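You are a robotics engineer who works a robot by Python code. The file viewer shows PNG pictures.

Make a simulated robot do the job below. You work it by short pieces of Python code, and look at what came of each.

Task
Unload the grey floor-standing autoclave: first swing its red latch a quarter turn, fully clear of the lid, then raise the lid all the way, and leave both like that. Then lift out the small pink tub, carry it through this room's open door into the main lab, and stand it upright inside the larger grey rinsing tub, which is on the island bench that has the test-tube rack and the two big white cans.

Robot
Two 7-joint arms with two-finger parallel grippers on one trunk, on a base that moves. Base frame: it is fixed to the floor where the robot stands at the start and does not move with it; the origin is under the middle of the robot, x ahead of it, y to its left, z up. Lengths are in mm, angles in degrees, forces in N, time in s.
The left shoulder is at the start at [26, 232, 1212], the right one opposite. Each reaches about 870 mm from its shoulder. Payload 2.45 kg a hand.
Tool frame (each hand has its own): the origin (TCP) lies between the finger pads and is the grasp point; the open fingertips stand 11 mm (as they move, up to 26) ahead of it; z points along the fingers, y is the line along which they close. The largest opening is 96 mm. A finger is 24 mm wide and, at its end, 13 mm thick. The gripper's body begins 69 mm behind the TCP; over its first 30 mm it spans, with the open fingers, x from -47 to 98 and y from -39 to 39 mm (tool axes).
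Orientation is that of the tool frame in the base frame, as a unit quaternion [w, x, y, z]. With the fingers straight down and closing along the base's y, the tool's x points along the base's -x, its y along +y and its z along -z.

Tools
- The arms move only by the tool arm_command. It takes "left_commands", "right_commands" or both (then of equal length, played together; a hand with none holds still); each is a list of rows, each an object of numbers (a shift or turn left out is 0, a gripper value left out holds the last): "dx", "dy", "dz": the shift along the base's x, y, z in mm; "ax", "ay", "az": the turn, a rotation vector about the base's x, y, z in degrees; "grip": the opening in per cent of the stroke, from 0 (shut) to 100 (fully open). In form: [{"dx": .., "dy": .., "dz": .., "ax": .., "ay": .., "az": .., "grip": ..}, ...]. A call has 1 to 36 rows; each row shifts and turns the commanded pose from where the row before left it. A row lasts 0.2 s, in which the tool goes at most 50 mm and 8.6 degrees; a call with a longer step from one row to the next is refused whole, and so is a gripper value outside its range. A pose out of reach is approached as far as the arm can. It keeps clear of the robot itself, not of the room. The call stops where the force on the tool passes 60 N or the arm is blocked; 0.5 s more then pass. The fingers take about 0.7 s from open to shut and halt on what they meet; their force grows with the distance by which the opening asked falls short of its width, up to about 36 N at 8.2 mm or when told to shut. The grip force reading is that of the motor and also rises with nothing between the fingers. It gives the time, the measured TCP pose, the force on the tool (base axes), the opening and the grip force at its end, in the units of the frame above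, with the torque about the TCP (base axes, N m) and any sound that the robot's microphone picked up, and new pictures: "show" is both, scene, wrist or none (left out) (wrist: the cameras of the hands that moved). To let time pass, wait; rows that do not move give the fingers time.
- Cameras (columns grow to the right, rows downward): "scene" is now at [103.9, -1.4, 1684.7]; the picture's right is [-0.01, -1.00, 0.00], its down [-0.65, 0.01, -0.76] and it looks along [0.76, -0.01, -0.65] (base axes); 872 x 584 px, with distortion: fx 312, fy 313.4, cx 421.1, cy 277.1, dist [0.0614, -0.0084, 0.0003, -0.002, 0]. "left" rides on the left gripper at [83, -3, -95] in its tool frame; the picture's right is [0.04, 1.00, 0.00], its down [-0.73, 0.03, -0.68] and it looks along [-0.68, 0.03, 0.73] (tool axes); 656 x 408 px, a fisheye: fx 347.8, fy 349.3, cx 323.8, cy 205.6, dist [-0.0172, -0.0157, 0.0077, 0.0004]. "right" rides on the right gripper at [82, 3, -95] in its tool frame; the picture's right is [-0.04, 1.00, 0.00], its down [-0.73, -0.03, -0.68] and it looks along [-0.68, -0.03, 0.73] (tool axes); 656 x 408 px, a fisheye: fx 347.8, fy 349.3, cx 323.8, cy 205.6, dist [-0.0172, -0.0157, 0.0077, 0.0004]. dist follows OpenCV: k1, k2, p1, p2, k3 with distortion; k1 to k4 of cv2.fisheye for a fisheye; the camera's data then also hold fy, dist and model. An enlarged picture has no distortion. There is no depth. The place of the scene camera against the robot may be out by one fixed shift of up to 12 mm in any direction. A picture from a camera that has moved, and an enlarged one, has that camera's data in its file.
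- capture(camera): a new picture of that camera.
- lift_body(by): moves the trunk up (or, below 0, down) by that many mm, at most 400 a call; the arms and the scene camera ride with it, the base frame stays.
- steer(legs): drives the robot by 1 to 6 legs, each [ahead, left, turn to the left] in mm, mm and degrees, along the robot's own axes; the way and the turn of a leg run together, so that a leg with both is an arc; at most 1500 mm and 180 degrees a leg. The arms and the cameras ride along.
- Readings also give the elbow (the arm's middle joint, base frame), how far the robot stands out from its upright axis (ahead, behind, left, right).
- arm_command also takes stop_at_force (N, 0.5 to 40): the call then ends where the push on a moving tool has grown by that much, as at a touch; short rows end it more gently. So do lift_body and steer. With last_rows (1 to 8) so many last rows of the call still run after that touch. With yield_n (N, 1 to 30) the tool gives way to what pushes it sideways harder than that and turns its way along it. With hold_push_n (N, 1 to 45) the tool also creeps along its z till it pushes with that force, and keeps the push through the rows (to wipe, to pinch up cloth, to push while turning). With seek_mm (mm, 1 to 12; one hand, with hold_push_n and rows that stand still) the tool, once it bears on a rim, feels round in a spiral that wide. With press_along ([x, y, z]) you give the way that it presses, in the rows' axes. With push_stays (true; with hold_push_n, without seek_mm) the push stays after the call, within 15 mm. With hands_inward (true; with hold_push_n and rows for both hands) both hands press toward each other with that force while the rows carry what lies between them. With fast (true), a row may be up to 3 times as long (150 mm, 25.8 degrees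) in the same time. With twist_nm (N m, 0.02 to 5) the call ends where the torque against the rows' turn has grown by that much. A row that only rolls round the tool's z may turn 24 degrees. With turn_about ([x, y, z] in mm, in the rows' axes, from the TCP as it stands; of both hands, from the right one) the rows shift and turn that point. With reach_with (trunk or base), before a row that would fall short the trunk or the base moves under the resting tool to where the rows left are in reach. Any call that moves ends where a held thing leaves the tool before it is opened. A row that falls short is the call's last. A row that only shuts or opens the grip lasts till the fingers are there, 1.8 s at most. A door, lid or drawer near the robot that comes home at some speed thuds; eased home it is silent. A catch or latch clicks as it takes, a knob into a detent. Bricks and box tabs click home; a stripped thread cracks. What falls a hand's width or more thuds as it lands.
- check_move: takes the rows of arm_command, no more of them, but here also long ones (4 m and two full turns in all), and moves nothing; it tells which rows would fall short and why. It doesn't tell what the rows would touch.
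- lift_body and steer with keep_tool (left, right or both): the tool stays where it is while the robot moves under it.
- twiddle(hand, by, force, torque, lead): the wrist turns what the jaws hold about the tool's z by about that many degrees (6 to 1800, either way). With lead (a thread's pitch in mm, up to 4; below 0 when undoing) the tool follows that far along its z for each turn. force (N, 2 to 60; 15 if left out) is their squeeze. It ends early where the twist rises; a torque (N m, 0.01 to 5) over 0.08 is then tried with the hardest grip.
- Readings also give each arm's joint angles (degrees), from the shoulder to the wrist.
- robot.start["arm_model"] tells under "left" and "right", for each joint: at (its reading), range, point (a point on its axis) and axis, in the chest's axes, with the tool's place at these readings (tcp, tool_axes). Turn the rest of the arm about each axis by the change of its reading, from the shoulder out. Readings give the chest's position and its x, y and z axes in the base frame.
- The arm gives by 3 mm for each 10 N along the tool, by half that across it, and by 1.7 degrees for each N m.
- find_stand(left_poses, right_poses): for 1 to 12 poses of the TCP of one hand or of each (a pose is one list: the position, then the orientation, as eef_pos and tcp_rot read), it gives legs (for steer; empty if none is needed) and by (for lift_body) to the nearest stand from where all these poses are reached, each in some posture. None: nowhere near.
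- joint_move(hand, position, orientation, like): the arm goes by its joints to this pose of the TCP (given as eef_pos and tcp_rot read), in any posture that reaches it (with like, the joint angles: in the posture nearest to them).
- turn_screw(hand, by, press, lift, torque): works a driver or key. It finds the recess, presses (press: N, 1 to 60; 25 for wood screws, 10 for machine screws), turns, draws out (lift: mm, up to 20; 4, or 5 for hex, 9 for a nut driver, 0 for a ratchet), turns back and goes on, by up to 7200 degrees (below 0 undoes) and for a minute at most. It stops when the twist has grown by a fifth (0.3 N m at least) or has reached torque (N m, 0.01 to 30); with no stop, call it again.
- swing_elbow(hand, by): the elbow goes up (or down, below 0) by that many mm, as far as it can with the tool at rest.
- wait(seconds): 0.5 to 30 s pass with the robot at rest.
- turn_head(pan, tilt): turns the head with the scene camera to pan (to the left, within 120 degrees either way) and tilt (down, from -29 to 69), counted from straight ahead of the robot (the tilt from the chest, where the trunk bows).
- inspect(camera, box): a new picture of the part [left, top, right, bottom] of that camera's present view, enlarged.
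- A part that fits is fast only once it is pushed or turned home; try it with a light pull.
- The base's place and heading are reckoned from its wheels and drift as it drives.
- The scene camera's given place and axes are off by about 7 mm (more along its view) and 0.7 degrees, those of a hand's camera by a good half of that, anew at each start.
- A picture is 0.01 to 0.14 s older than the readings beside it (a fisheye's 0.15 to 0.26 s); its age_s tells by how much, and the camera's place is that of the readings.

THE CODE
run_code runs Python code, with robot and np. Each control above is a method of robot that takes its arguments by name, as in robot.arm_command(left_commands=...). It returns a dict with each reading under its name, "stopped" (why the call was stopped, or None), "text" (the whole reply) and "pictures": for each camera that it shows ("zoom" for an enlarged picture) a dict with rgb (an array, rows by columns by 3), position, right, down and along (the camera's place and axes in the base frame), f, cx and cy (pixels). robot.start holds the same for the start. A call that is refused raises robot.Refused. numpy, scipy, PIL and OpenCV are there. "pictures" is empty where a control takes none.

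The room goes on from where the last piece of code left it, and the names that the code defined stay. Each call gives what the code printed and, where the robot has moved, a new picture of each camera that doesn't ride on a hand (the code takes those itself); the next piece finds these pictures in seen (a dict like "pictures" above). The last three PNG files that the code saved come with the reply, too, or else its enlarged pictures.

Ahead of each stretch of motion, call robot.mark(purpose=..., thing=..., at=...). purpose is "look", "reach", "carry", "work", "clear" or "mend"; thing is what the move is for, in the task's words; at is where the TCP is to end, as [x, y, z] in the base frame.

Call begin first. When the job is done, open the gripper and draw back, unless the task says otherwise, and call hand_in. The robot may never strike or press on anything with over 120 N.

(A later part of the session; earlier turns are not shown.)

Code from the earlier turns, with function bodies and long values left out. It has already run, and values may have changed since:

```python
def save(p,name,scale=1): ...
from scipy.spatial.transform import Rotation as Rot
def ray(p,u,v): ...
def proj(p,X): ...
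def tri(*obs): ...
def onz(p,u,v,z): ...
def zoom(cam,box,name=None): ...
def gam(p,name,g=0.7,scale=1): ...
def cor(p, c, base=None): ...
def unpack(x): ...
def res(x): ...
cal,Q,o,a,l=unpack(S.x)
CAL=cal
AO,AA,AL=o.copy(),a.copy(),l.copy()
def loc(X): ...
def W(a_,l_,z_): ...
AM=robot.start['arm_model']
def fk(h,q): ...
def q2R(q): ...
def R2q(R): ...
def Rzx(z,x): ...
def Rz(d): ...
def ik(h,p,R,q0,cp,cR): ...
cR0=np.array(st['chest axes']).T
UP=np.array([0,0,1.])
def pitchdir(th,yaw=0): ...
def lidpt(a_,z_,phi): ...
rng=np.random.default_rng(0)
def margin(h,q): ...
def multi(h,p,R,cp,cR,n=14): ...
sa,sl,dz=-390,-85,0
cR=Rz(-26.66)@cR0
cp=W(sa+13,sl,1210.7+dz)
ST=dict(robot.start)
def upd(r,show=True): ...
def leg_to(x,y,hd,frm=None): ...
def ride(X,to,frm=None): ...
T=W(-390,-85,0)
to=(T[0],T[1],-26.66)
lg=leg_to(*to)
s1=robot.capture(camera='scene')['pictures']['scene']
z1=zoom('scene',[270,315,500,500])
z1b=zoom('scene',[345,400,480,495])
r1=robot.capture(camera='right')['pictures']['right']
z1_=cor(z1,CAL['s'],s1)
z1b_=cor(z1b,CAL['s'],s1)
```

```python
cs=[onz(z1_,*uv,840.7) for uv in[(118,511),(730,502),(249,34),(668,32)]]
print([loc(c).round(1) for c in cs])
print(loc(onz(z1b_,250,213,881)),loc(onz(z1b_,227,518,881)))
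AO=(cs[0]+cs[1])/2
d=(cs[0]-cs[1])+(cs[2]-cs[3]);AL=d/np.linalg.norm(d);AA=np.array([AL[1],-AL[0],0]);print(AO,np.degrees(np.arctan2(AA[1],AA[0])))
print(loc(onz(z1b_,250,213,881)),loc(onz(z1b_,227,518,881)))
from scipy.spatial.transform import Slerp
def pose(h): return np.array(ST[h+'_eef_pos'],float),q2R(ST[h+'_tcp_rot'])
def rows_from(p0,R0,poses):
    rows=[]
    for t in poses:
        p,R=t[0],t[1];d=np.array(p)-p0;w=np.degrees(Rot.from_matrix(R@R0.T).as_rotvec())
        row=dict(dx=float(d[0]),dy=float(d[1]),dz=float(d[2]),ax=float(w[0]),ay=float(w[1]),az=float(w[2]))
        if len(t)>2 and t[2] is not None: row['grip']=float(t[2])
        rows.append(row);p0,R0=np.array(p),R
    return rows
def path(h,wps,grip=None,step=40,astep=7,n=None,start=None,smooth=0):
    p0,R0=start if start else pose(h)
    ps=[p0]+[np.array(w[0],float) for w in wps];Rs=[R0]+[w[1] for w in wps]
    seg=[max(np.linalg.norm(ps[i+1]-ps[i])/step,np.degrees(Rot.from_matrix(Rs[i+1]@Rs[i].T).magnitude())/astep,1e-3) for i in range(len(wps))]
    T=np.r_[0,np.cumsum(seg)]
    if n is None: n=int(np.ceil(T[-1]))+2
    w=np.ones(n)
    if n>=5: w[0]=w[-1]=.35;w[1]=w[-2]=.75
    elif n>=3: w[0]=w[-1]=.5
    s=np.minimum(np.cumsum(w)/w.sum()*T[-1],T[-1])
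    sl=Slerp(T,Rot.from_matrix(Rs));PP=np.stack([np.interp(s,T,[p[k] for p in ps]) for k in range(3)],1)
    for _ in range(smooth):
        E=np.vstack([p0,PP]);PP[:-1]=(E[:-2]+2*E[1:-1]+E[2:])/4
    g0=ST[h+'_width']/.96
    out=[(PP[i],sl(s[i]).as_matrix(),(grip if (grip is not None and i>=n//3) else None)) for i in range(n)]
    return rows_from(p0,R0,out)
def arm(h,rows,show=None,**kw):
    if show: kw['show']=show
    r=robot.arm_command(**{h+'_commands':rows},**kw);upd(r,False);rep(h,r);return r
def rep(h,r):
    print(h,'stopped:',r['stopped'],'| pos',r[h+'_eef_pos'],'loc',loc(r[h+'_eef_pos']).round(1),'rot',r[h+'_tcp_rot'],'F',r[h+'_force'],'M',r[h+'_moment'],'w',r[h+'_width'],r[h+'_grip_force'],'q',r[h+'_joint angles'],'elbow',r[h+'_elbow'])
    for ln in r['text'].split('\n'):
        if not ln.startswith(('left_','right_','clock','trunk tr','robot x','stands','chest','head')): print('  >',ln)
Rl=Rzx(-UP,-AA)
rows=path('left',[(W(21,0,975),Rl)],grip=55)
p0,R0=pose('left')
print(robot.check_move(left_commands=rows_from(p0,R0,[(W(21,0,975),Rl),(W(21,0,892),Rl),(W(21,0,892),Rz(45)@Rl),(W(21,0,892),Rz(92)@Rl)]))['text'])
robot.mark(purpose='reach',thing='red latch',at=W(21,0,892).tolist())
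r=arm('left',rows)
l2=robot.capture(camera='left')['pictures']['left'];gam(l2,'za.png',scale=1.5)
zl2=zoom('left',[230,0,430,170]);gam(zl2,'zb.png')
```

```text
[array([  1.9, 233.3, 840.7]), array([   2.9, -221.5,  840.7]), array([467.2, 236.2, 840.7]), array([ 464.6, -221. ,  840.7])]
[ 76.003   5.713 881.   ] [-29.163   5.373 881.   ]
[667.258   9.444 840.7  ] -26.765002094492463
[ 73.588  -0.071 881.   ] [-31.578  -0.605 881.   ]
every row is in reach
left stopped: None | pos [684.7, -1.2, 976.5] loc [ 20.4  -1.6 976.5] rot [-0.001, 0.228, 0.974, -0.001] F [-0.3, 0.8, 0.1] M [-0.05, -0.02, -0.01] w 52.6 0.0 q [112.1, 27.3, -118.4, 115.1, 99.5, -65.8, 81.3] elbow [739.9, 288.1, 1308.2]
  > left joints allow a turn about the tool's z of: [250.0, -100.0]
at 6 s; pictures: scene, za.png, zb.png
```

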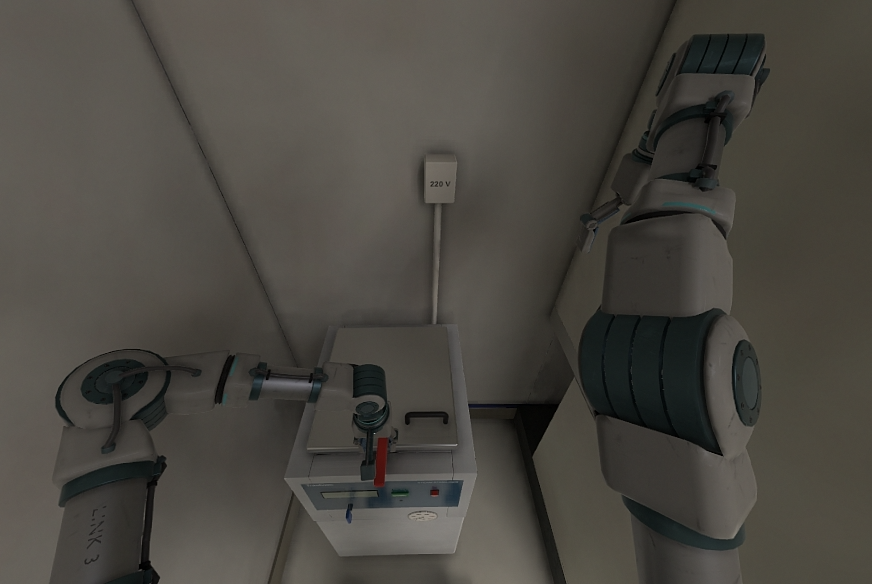

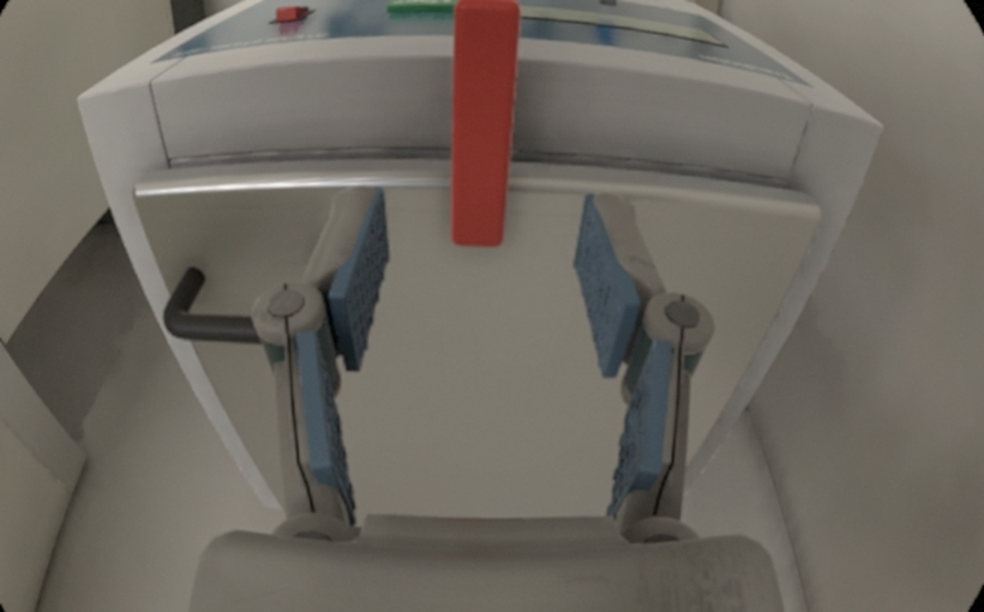

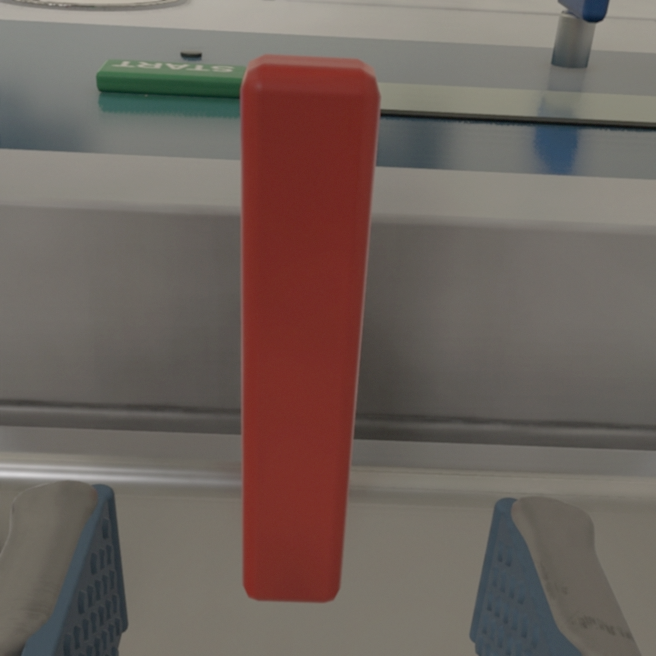

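```python
l2_=cor(l2,CAL['l']);zl2_=cor(zl2,CAL['l'],l2)
for nm,(pl,pz) in dict(cal=(l2_,zl2_),raw=(l2,zl2)).items():
  print(nm)
  for z in(836,841,846):
    print(z,[loc(onz(pl,u/1.5,v/1.5,z)).round(1)[:2] for u,v in[(79,99),(882,126),(150,80),(812,104)]])
  for z in(876,881,886):
    print(z,[loc(onz(pz,u,v,z)).round(1)[:2] for u,v in[(291,602),(311,86),(241,100),(381,100),(243,585),(341,585)]])
print([ (loc(X).round(1),e) for X,e in [tri((zl2_,291,602),(z1b_,250,210)),tri((zl2_,311,86),(z1b_,227,518)),tri((l2_,79/1.5,99/1.5),(z1_,730,502)),tri((l2_,882/1.5,126/1.5),(z1_,118,511)),tri((l2_,178/1.5,323/1.5),(z1b_,644,97)),tri((l2_,194/1.5,275/1.5),(z1b_,645,140)),tri((l2_,140/1.5,189/1.5),(z1b_,716,282))]])
```

```text
cal
836 [array([   2.9, -231.7]), array([  2.9, 230.8]), array([   1.1, -175. ]), array([  2. , 173.2])]
841 [array([   1.5, -226.8]), array([  1.5, 225.8]), array([  -0.3, -171.3]), array([  0.7, 169.4])]
846 [array([   0.1, -221.9]), array([  0.1, 220.8]), array([  -1.6, -167.6]), array([ -0.7, 165.6])]
876 [array([80.7, -0.7]), array([-28.8,  -0.5]), array([-26.2, -12.5]), array([-27.2,  11.7]), array([ 76. , -12.7]), array([75.1, 11.4])]
881 [array([77. , -0.8]), array([-29.6,  -0.6]), array([-27.2, -12.3]), array([-28.1,  11.3]), array([ 72.4, -12.4]), array([71.5, 11.1])]
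886 [array([73.3, -0.8]), array([-30.5,  -0.6]), array([-28.1, -12.1]), array([-29. ,  10.9]), array([ 68.9, -12.2]), array([68. , 10.7])]
raw
836 [array([   1.5, -235.9]), array([ -1.7, 228.8]), array([  -0.7, -178.3]), array([ -2.2, 171.5])]
841 [array([   0.1, -230.9]), array([ -3. , 223.9]), array([  -2. , -174.6]), array([ -3.5, 167.8])]
846 [array([  -1.3, -226. ]), array([ -4.3, 219. ]), array([  -3.4, -170.9]), array([ -4.8, 164.1])]
876 [array([78.1, -1.8]), array([-31.6,  -2.2]), array([-29. , -14.3]), array([-30.1,  10.1]), array([ 73.5, -13.9]), array([72.4, 10.3])]
881 [array([74.5, -1.9]), array([-32.5,  -2.3]), array([-29.9, -14.1]), array([-31. ,   9.7]), array([ 70. , -13.6]), array([68.9,  9.9])]
886 [array([70.9, -1.9]), array([-33.3,  -2.3]), array([-30.8, -13.8]), array([-31.9,   9.4]), array([ 66.5, -13.4]), array([65.4,  9.6])]
[(array([ 71.3,  -0.9, 888.7]), [0.0, 0.0]), (array([-28.4,  -0. , 871.8]), [0.6, 0.6]), (array([   1.4, -227.5,  840.1]), [0.3, 0.3]), (array([  1.3, 228.9, 837.5]), [1.1, 1.1]), (array([ 108.8, -155.3,  903. ]), [1.1, 1.1]), (array([ 105.6, -157.9,  870.2]), [0.4, 0.4]), (array([  54. , -182.6,  860.5]), [0.3, 0.3])]
at 6 s; pictures: none, as the robot has not moved
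```

```python
robot.mark(purpose='reach',thing='red latch',at=W(21.5,-0.8,892).tolist())
rows=path('left',[(W(21.8,-0.8,892),Rl)],step=25)+[dict(grip=0)]
r=arm('left',rows)
l3=robot.capture(camera='left')['pictures']['left'];gam(l3,'za.png',scale=1.5)
```

```text
left stopped: None | pos [686.3, -1.5, 890.6] loc [ 21.9  -1.2 890.6] rot [-0.002, 0.233, 0.972, -0.001] F [-0.8, -2.5, 0.3] M [-0.43, 0.26, -0.06] w 23.9 36.1 q [103.3, 24.6, -123.6, 111.5, 89.9, -59.3, 83.3] elbow [746.9, 267.2, 1260.4]
  > left joints allow a turn about the tool's z of: [250.0, -90.0]
at 9 s; pictures: scene, za.png
```

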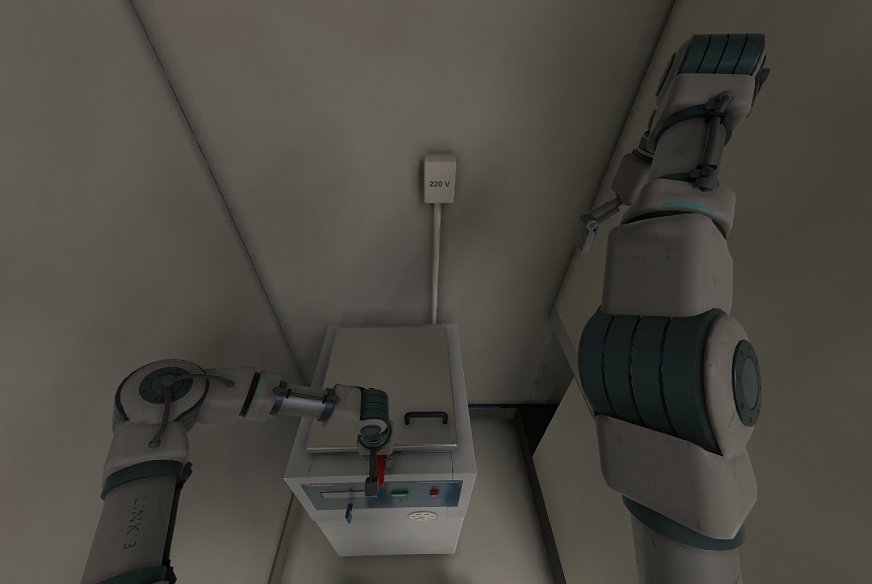

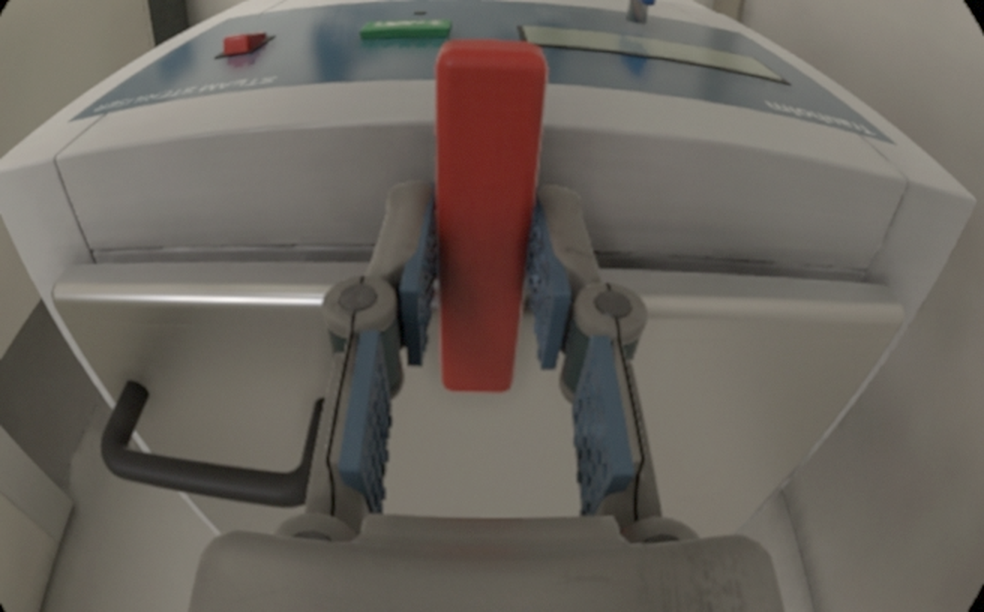

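```python
robot.mark(purpose='work',thing='red latch',at=ST['left_eef_pos'])
rows=[dict(az=v) for v in [1.5,2,2.5,4,6,8,8,8,8,8,8,8,7,5,4,2]]
print(sum(r_['az'] for r_ in rows))
r=arm('left',rows,twist_nm=0.6)
l3=robot.capture(camera='left')['pictures']['left'];gam(l3,'za.png',scale=1.5)
def yawrel(h): x=-pose(h)[1][:,0];return np.degrees(np.arctan2(x@AL,x@AA))
print(yawrel('left'))
```

```text
90.0
left stopped: stopped in row 3 (left hand): the torque grew by the amount asked; the commanded pose is now the measured one | pos [686.2, -1.5, 890.6] loc [ 21.8  -1.2 890.6] rot [-0.003, 0.231, 0.973, -0.001] F [-1.8, -0.4, -0.5] M [-0.34, -0.29, -0.07] w 23.9 36.1 q [103.5, 24.2, -124.1, 111.4, 90.3, -58.9, 83.5] elbow [749.3, 267.5, 1265.3]
  > left joints allow a turn about the tool's z of: [250.0, -90.0]
  > stopped in row 3 (left hand): the torque grew by the amount asked; the commanded pose is now the measured one
0.05380709391576239
at 10 s; pictures: scene, za.png
```

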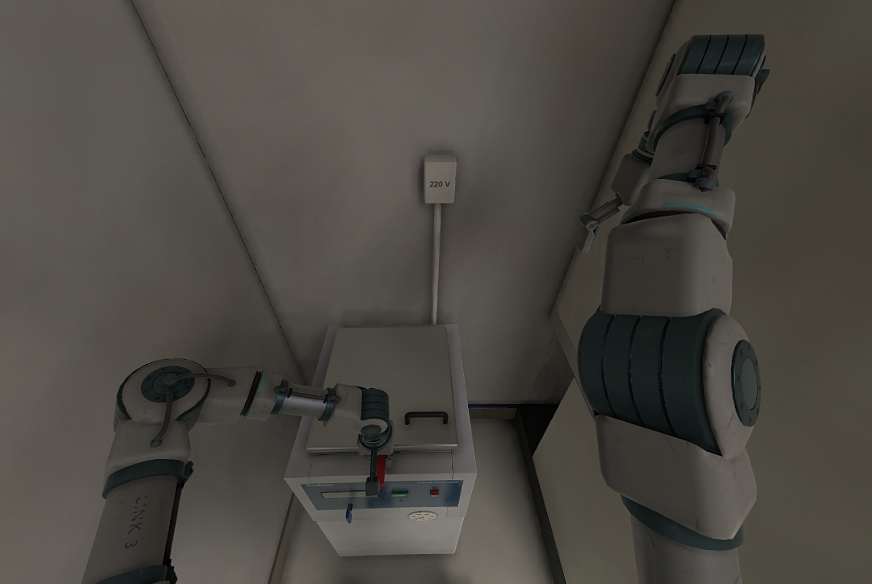

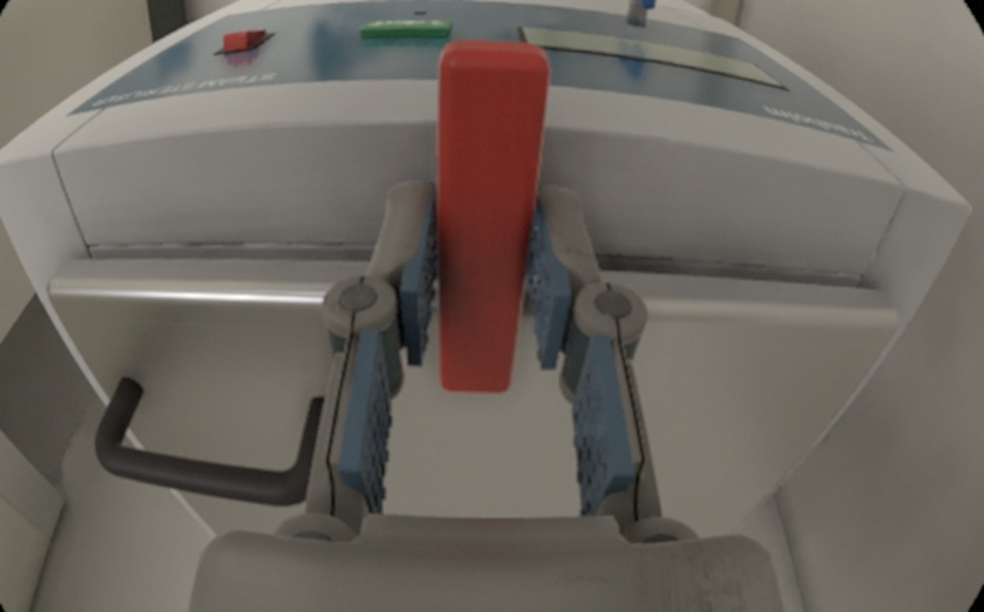

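```python
robot.mark(purpose='work',thing='red latch',at=ST['left_eef_pos'])
rows=[dict(az=-v) for v in [1.5,2,2.5,4,6,8,8,8,8,8,8,8,7,5,4,2]]
r=arm('left',rows,twist_nm=0.6)
l3=robot.capture(camera='left')['pictures']['left'];gam(l3,'za.png',scale=1.5)
print(yawrel('left'))
```

```text
left stopped: None | pos [690.5, -0.4, 892.1] loc [ 25.2   1.7 892.1] rot [-0.003, 0.848, 0.53, 0.003] F [7.6, 1.4, 0.6] M [-0.21, 0.0, 0.16] w 23.9 36.0 q [103.2, 24.3, -123.4, 111.2, 89.8, -60.1, -5.6] elbow [749.3, 268.4, 1261.2]
  > left joints allow a turn about the tool's z of: [160.0, -180.0]
-89.22468342335307
at 13 s; pictures: scene, za.png
```

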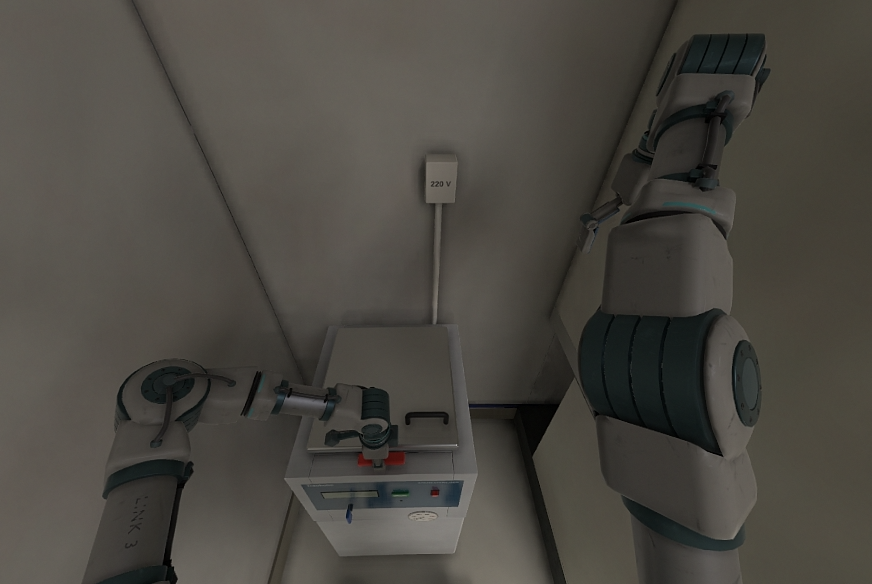

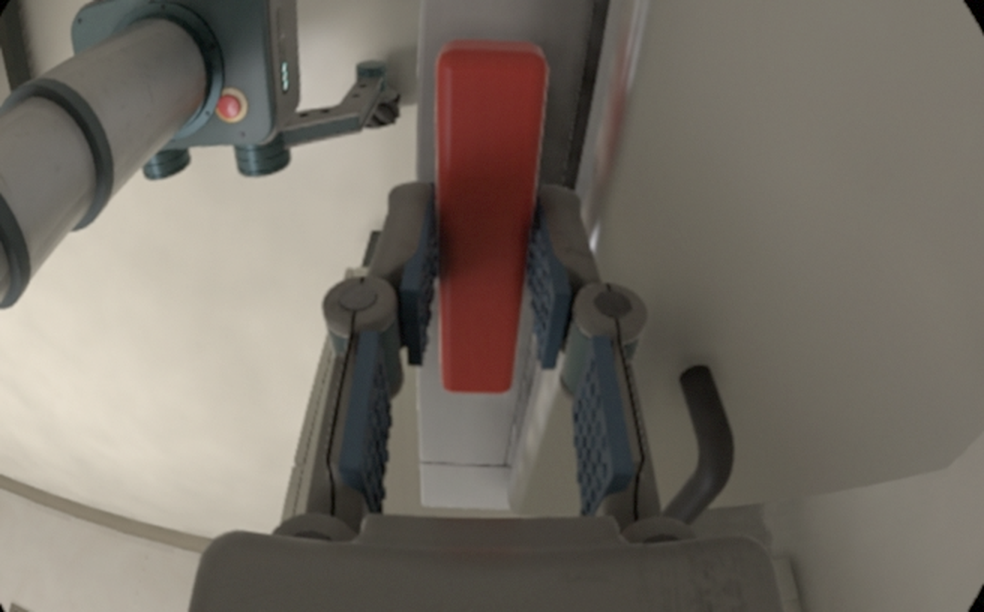

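```python
l3_=cor(l3,CAL['l'])
print('caster',loc(onz(l3_,398/1.5,105/1.5,40)),'wheels',loc(onz(l3_,262/1.5,172/1.5,60)),loc(onz(l3_,166/1.5,176/1.5,60)),'robot',loc([*ST['robot x, y, heading'][:2],0]))
p0,R0=pose('left')
Rw=Rzx(pitchdir(35,-15),Rz(-15)@AL)
wps=[(p0+[0,0,55],Rz(-1)@R0),(W(30,150,1060),Rw)]
rows=[dict(az=-1),dict(grip=34)]+path('left',wps,start=(p0,Rz(-1)@R0),step=35)
print(robot.check_move(left_commands=rows+rows_from(wps[-1][0],Rw,[(W(200,90,1110),Rzx(pitchdir(5),AL)),(W(440,90,1180),Rzx(pitchdir(5),AL))]))['text'])
robot.mark(purpose='clear',thing='red latch',at=wps[-1][0].tolist())
rows[-3]['grip']=0
r=arm('left',rows)
gam(zoom('scene',[345,400,480,495]),'za.png')
```

```text
caster [-125.83  -272.912   40.   ] wheels [-421.776 -405.504   60.   ] [-672.175 -401.036   60.   ] robot [-381.609  -86.234    0.   ]
left hand would fall short: row 11, 12, 13, 14, 15 (row 11: joint 4 at its end (1 is at the shoulder); short by 11.0 mm and 3.0 degrees; another posture of the arm reaches the last pose; with reach_with the robot looks for a place from which the rows are in reach)
left stopped: stopped in row 11 (left hand): the arm was blocked (forearm on something outside); the commanded pose is now the measured one | pos [721.5, 65.9, 1007.5] loc [  23.    74.8 1007.5] rot [0.231, 0.861, 0.442, 0.101] F [-0.3, -0.6, 0.8] M [-0.01, -0.01, 0.02] w 32.5 0.1 q [119.4, 48.0, -125.9, 139.2, 59.4, -61.3, 0.3] elbow [721.4, 416.7, 1312.1]
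  > left hand out of reach, approached as far as the arm can: row 11 (row 11: joint 4 at its end (1 is at the shoulder); short by 11.0 mm and 3.0 degrees)
  > left joints allow a turn about the tool's z of: [180.0, -180.0]
  > the left forearm leant on something, up to 37 N
  > stops so far: 1
  > stopped in row 11 (left hand): the arm was blocked (forearm on something outside); the commanded pose is now the measured one
at 16 s; pictures: scene, za.png
```

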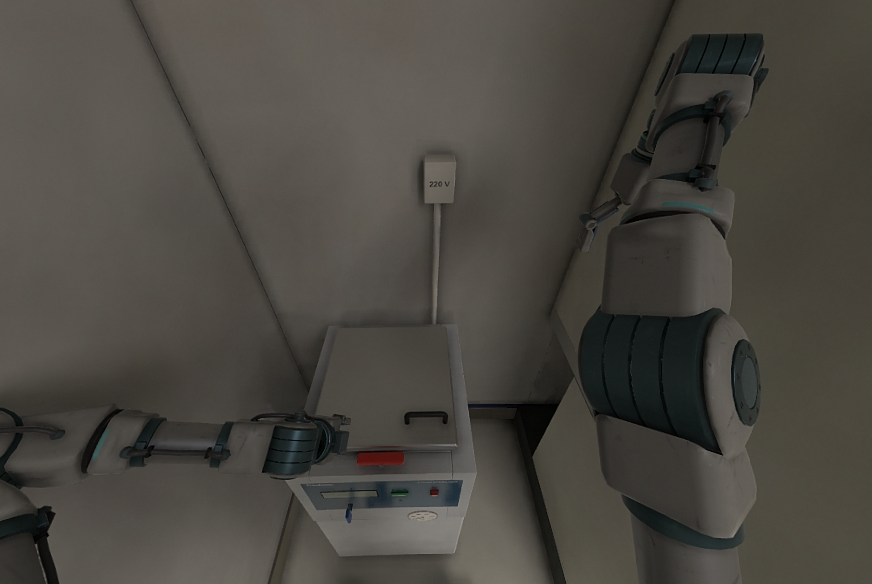

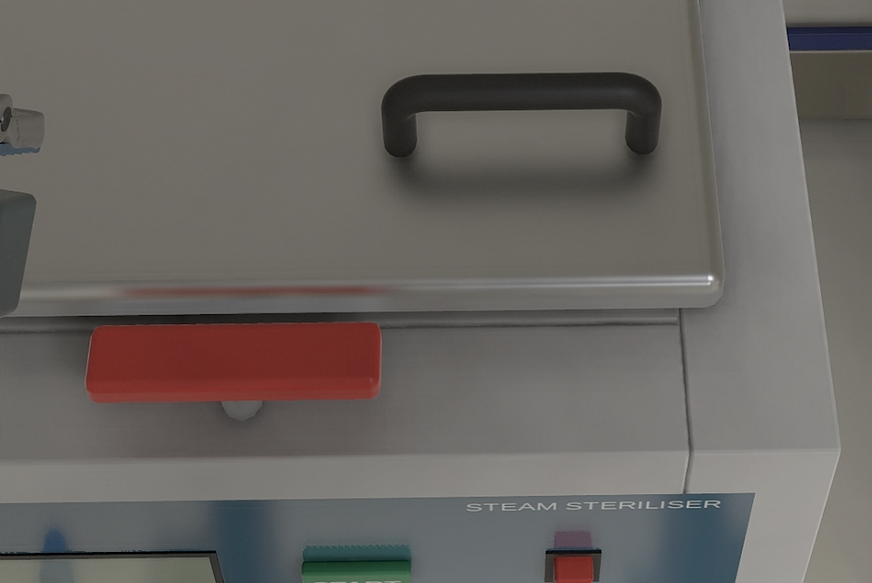

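```python
def chest(): return np.array(ST['chest position']),np.array(ST['chest axes']).T
def shoulder(h): cp,cR=chest();return cp+cR@np.array(AM[h]['point'][1])
def poses_of(h,rows,start=None):
    p,R=start if start else pose(h);out=[]
    for w in rows:
        p=p+[w.get('dx',0),w.get('dy',0),w.get('dz',0)];R=Rot.from_rotvec(np.radians([w.get('ax',0),w.get('ay',0),w.get('az',0)])).as_matrix()@R;out.append((p,R))
    return out
def elbow_circle(h,p,R):
    s=shoulder(h);w=p-R[:,2]*206.6;d=np.linalg.norm(w-s);u=(w-s)/d;x=(d*d+344.5**2-318.2**2)/(2*d);rho=np.sqrt(max(344.5**2-x*x,0))
    e1=np.cross(u,UP);e1/=np.linalg.norm(e1);e2=np.cross(u,e1);t=np.linspace(0,2*np.pi,72)
    return s+u*x+rho*(np.outer(np.cos(t),e1)+np.outer(np.sin(t),e2)),w,d
def preview(h,rows,every=3):
    cp,cR=chest();q=np.array(ST[h+'_joint angles']);ps=poses_of(h,rows)
    for i,(p,R) in enumerate(ps):
        q,e,pts=ik(h,p,R,q,cp,cR)
        if i%every==0 or i==len(ps)-1:
            c,w,d=elbow_circle(h,p,R);L=np.array([loc(x) for x in c])
            print(i+1,'tcp',loc(p).round(0),'wr',loc(w).round(0),'d',round(d),'elb',loc(pts[3]).round(0),'l range',L[:,1].min().round(),L[:,1].max().round(),'q',q.round(0),round(e,1))
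    print(robot.check_move(**{h+'_commands':rows})['text'])
Rh=Rzx(pitchdir(30),AL);HB=W(109,-110,901)
rows=path('left',[(HB-pitchdir(30)*70,Rh)],step=30,grip=36)
preview('left',rows)
arc=[(W(lidpt(109,901,f)[0],-110,lidpt(109,901,f)[1])-8*pitchdir(30+f*.8),Rzx(pitchdir(30+f*.8),AL)) for f in range(0,61,10)]
preview('left',rows+rows_from(*poses_of('left',rows)[-1],arc),2)
```

```text
1 tcp [  24.   66. 1004.] wr [ -79.   87. 1182.] d 291 elb [-124.  374. 1311.] l range -180.0 400.0 q [ 117.   46. -125.  139.   56.  -62.    4.] 0.0
4 tcp [ 34.  -5. 977.] wr [-105.    9. 1129.] d 303 elb [ -55.  288. 1275.] l range -198.0 327.0 q [ 106.   29. -122.  136.   37.  -77.   26.] 0.0
7 tcp [ 45. -82. 947.] wr [-125.  -78. 1065.] d 358 elb [ -20.  178. 1222.] l range -199.0 236.0 q [  96.    9. -123.  125.   26.  -94.   38.] 0.0
9 tcp [  48. -110.  936.] wr [-131. -110. 1039.] d 386 elb [ -18.  140. 1201.] l range -199.0 204.0 q [  92.    3. -123.  119.   24.  -98.   40.] 0.0
every row is in reach
1 tcp [  24.   66. 1004.] wr [ -79.   87. 1182.] d 291 elb [-124.  374. 1311.] l range -180.0 400.0 q [ 117.   46. -125.  139.   56.  -62.    4.] 0.0
3 tcp [ 30.  21. 987.] wr [ -96.   38. 1149.] d 294 elb [ -77.  322. 1290.] l range -195.0 356.0 q [ 110.   35. -123.  138.   43.  -71.   19.] 0.0
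5 tcp [ 37. -30. 967.] wr [-112.  -19. 1109.] d 317 elb [ -38.  251. 1258.] l range -199.0 297.0 q [ 102.   22. -122.  134.   33.  -83.   31.] 0.0
7 tcp [ 45. -82. 947.] wr [-125.  -78. 1065.] d 358 elb [ -20.  178. 1222.] l range -199.0 236.0 q [  96.    9. -123.  125.   26.  -94.   38.] 0.0
9 tcp [  48. -110.  936.] wr [-131. -110. 1039.] d 386 elb [ -18.  140. 1201.] l range -199.0 204.0 q [  92.    3. -123.  119.   24.  -98.   40.] 0.0
11 tcp [ 116. -110.  961.] wr [ -46. -110. 1088.] d 425 elb [ -20.  170. 1237.] l range -198.0 208.0 q [  98.    8. -118.  111.   35.  -82.   29.] 0.0
13 tcp [ 173. -110. 1062.] wr [  52. -110. 1229.] d 487 elb [ -29.  192. 1288.] l range -183.0 199.0 q [ 105.   12. -104.   96.   66.  -75.   -1.] 0.0
15 tcp [ 261. -110. 1138.] wr [ 190. -110. 1332.] d 620 elb [ -28.  118. 1292.] l range -95.0 118.0 q [105.   0. -93.  52.  87. -84. -38.] 0.0
16 tcp [ 313. -110. 1163.] wr [ 270. -110. 1365.] d 699 elb [ -50.   19. 1288.] l range 13.0 13.0 q [105. -17. -89.  11.  89. -86. -63.] 24.9
left hand would fall short: row 16 (row 16: the arm is stretched; short by 25.0 mm and 4.0 degrees; no clear posture reaches the last pose from here; it does with the base 100.0 mm ahead and 0.0 to the left; it does with the tool turned by [-13.0, -27.0, 0.0] degrees about the base axes; with reach_with the robot looks for a place from which the rows are in reach)
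at 16 s; pictures: scene
```

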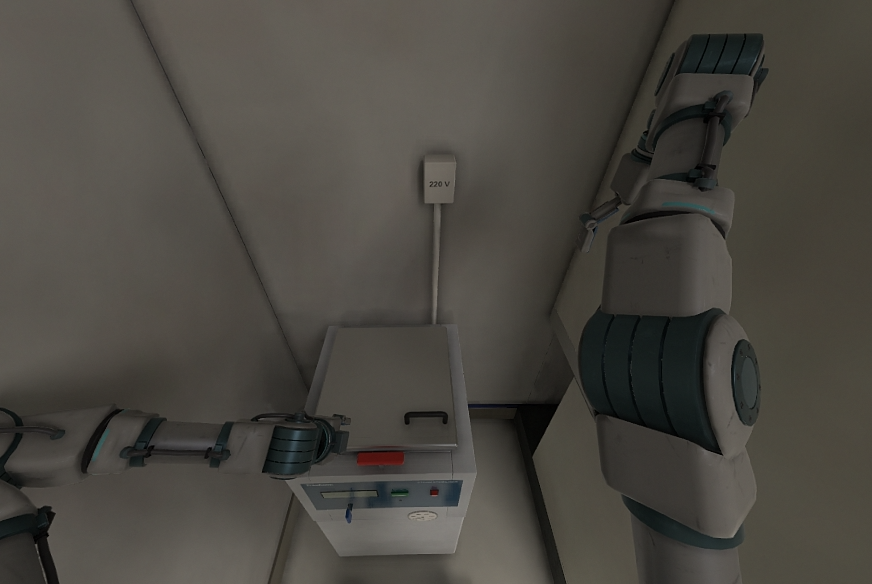

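```python
robot.mark(purpose='reach',thing='lid handle',at=(HB-8*pitchdir(30)).tolist())
r=arm('left',rows);print(loc(r['left_elbow']))
l4=robot.capture(camera='left')['pictures']['left'];gam(l4,'za.png',scale=1.5)
zl4=zoom('left',[250,20,420,240]);gam(zl4,'zb.png')
zl4_=cor(zl4,CAL['l'],l4)
print(proj(zl4_,[W(109,-60,901),W(109,-159,901),W(109,-60,865),W(109,-159,865)]))
```

```text
left stopped: None | pos [661.9, -108.3, 935.9] loc [  48.2 -107.5  935.9] rot [0.427, 0.736, 0.455, 0.264] F [0.4, 0.0, 0.3] M [0.0, 0.02, 0.0] w 32.5 0.1 q [92.8, 2.5, -123.6, 120.0, 24.3, -99.0, 41.3] elbow [713.4, 139.3, 1201.6]
  > left joints allow a turn about the tool's z of: [240.0, -230.0]
  > the left forearm leant on something, up to 8 N
  > stops so far: 1
[ -17.279  136.722 1201.6  ]
[[286.117 -13.733]
 [271.582 492.993]
 [ 98.525 -45.385]
 [142.01  442.951]]
at 18 s; pictures: scene, za.png, zb.png
```

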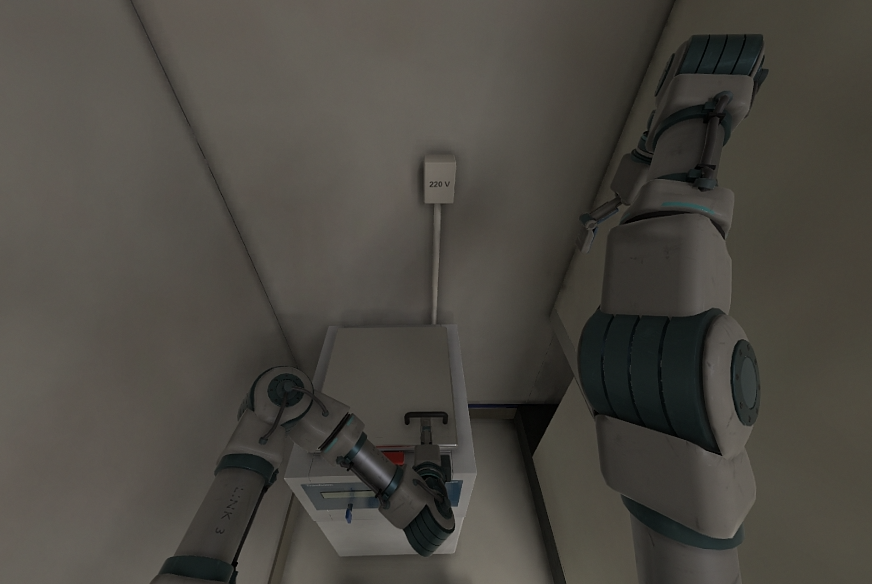

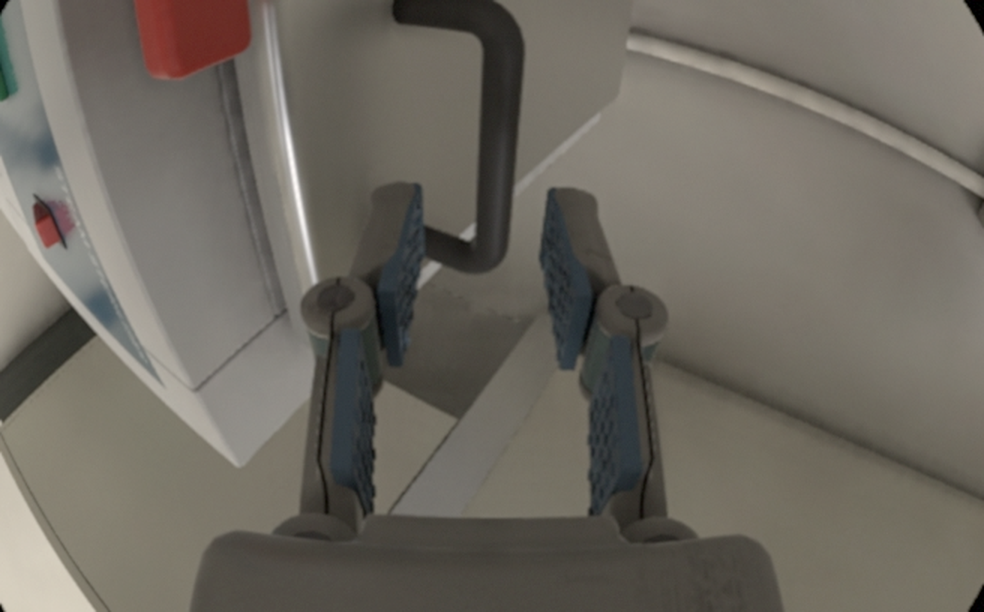

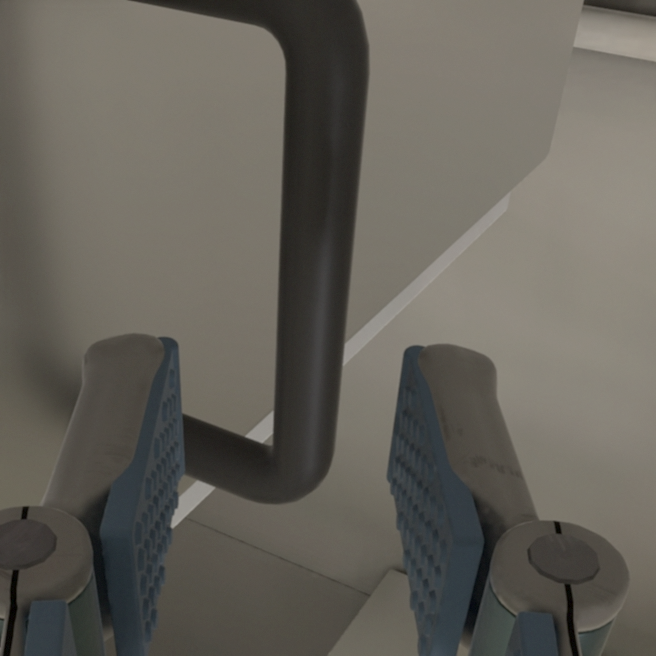

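```python
def line_l(obs):
    A=[];b=[]
    for p,u,v in obs:
        o,d=ray(p,u,v);o2=loc(o)[[0,2]];d2=np.array([d@AA,d[2]]);d2/=np.linalg.norm(d2);n=np.array([-d2[1],d2[0]]);A.append(n);b.append(n@o2)
    x=np.linalg.lstsq(np.array(A),np.array(b),rcond=None)[0];return x,np.array(A)@x-b
print(line_l([(zl4_,326,100),(zl4_,305,420),(z1b_,520,92),(l2_,225/1.5,328/1.5),(l3_,713/1.5,470/1.5)]))
print('lid edge',line_l([(cor(l4,CAL['l']),291/1.5,170/1.5),(z1b_,520,286),(l2_,300/1.5,182/1.5)]))
l4_=cor(l4,CAL['l'])
for a_,b_ in [((l4_,398/1.5,10/1.5),(z1b_,403,143)),((l4_,196/1.5,389/1.5),(z1b_,693,453)),((l4_,240/1.5,466/1.5),(z1b_,845,451)),((zl4_,509,207),(z1_,668,32)),((zl4_,549,153),(z1_,633,40))]:
    X,e=tri(a_,b_);print(loc(X),e)
```

```text
(array([105.4  , 909.536]), array([-1.128, -0.659, -1.428,  0.099,  2.956]))
lid edge (array([ 45.406, 879.547]), array([-0.378, -0.456,  0.826]))
[104.895 -59.288 871.646] [0.3, 0.3]
[   4.448 -170.476  839.523] [3.1, 3.1]
[   4.856 -228.412  837.362] [2.6, 2.6]
[ 460.054 -223.726  844.894] [2.0, 2.0]
[ 429.273 -182.309  867.606] [1.9, 1.9]
at 18 s; pictures: none, as the robot has not moved
```

```python
HB=W(107,-110,908)
G=HB-5*pitchdir(30)
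robot.mark(purpose='reach',thing='lid handle',at=G.tolist())
rows=path('left',[(HB-42*pitchdir(30),Rh),(G,Rh)],step=20)+[dict(grip=0)]
r=arm('left',rows)
l5=robot.capture(camera='left')['pictures']['left'];gam(l5,'za.png',scale=1.5)
```

```text
left stopped: None | pos [708.1, -136.0, 910.4] loc [ 102.  -111.5  910.4] rot [0.426, 0.739, 0.453, 0.261] F [-0.2, 0.1, 0.7] M [0.07, -0.01, -0.11] w 13.1 35.5 q [91.7, 3.6, -125.7, 110.0, 21.7, -88.5, 38.3] elbow [717.0, 148.8, 1194.8]
  > left joints allow a turn about the tool's z of: [230.0, -230.0]
  > stops so far: 1
at 20 s; pictures: scene, za.png
```

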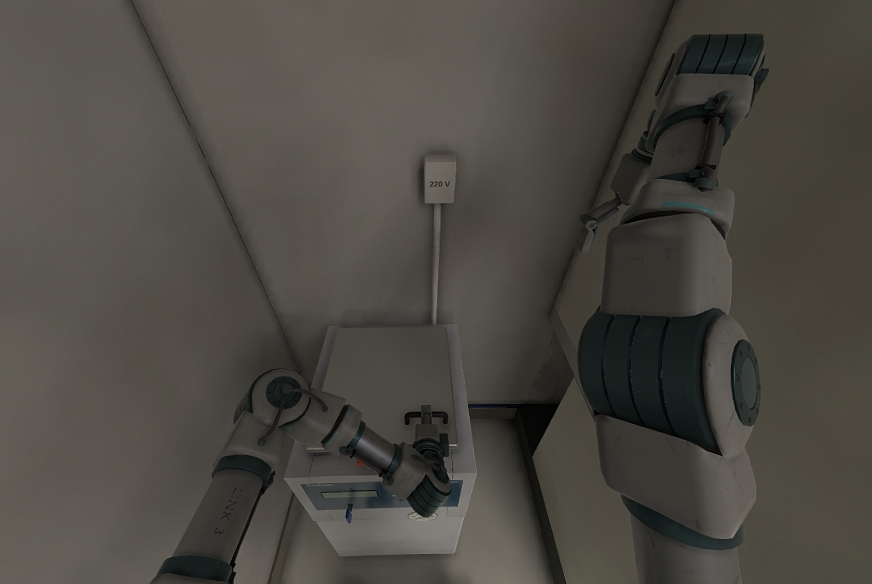

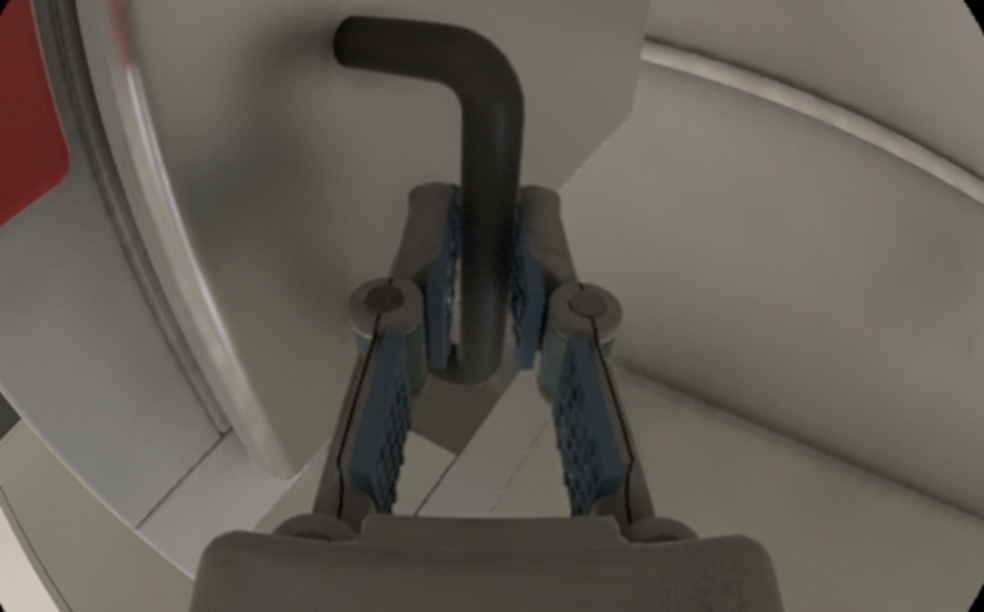

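```python
HG=np.array([432.,852.])
def hpose(f,k=0.8):
    a_,z_=lidpt(106.5,908,f);d=pitchdir(30+f*k);return (W(a_,-111,z_)-5*d,Rzx(d,AL))
fs=[1,3,6,10,14,18,21.5,24,25]
rows=rows_from(*hpose(0),[hpose(f) for f in fs])
c=robot.check_move(left_commands=rows)['text'];print(c)
if c.startswith('every'):
    robot.mark(purpose='work',thing='autoclave lid',at=hpose(25)[0].tolist())
    r=arm('left',rows);print(loc(hpose(25)[0]))
    l5=robot.capture(camera='left')['pictures']['left'];gam(l5,'za.png',scale=1.5)
    def Floc(h='left'): F_=np.array(ST[h+'_force']);M_=np.array(ST[h+'_moment']);return np.array([F_@AA,F_@AL,F_[2]]),M_@AL
    print(Floc())
```

```text
every row is in reach
left stopped: None | pos [748.6, -156.5, 1040.2] loc [ 147.4 -111.5 1040.2] rot [0.279, 0.807, 0.492, 0.172] F [-20.9, 13.6, -9.5] M [0.37, 0.46, -0.1] w 13.1 36.2 q [106.8, 11.9, -108.3, 102.9, 61.7, -74.0, 8.1] elbow [726.6, 194.5, 1295.1]
  > left joints allow a turn about the tool's z of: [190.0, -240.0]
  > stops so far: 1
[ 157.449 -111.    1044.146]
(array([-24.785,   2.731,  -9.5  ]), np.float64(0.5773390166402556))
at 22 s; pictures: scene, za.png
```

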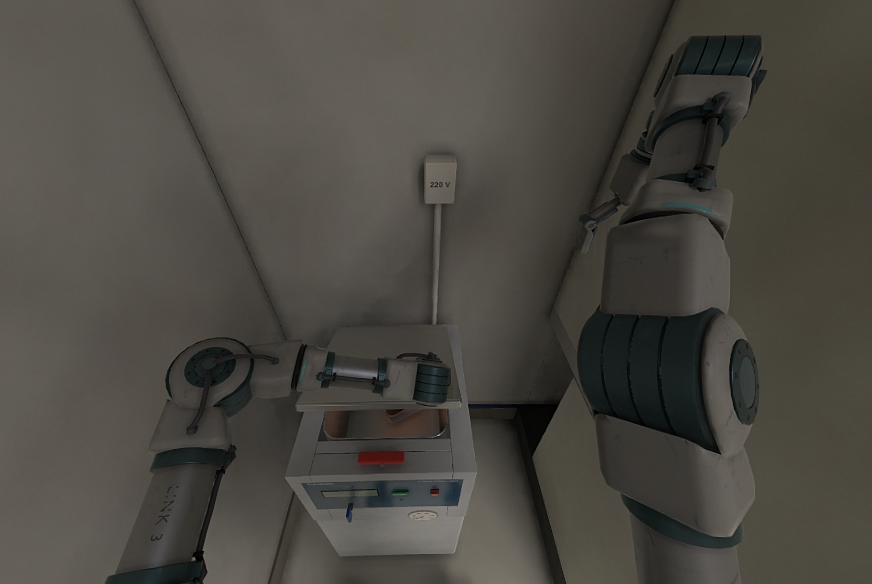

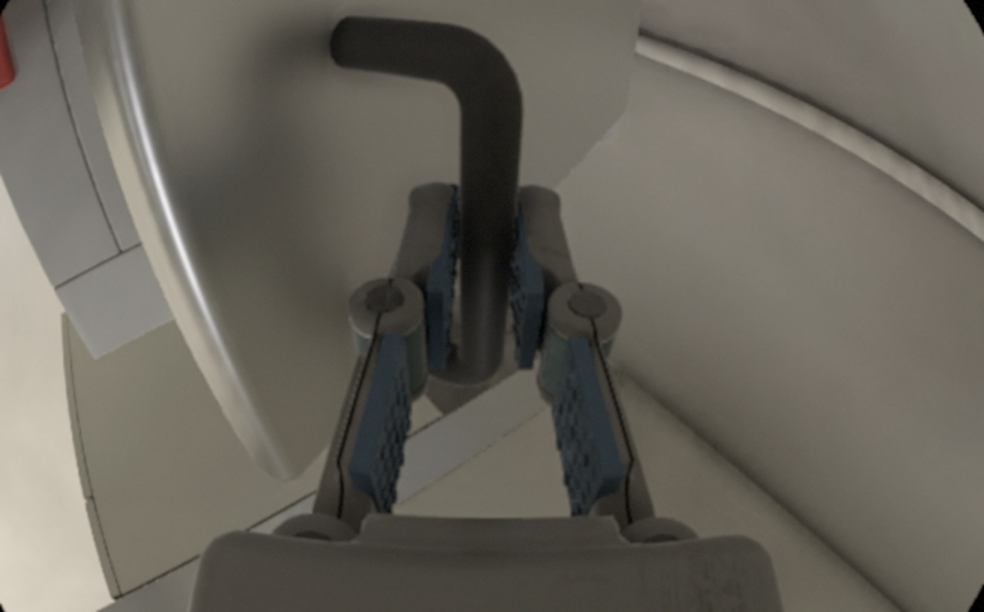

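```python
cmd=hpose(25)
HG=np.array([434.,866.])
def hp2(f): return hpose(f,0.8 if f<=25 else (20+(f-25)*0.76)/f)
fs=[26.5,29,32.5,36.5,40.5,44.5,48,50.5,52]
rows=rows_from(*cmd,[hp2(f) for f in fs])
c=robot.check_move(left_commands=rows)['text'];print(c)
if c.startswith('every'):
    robot.mark(purpose='work',thing='autoclave lid',at=hp2(52)[0].tolist())
    r=arm('left',rows);cmd=hp2(52);print(loc(cmd[0]))
    l5=robot.capture(camera='left')['pictures']['left'];gam(l5,'za.png',scale=1.5)
    print(Floc())
    s5=robot.capture(camera='scene')['pictures']['scene']
    z5=zoom('scene',[280,320,490,480]);gam(z5,'zb.png')
```

```text
every row is in reach
left stopped: None | pos [846.1, -204.8, 1157.2] loc [ 256.2 -110.8 1157.2] rot [0.136, 0.843, 0.515, 0.083] F [-17.2, 13.7, 1.6] M [0.14, 0.45, -0.18] w 13.1 36.3 q [107.8, -1.2, -94.6, 48.8, 91.7, -85.1, -40.7] elbow [687.3, 119.6, 1307.6]
  > left joints allow a turn about the tool's z of: [130.0, -210.0]
  > stops so far: 1
[ 263.8   -111.    1154.645]
(array([-21.527,   4.486,   1.6  ]), np.float64(0.4648339909260174))
at 25 s; pictures: scene, za.png, zb.png
```

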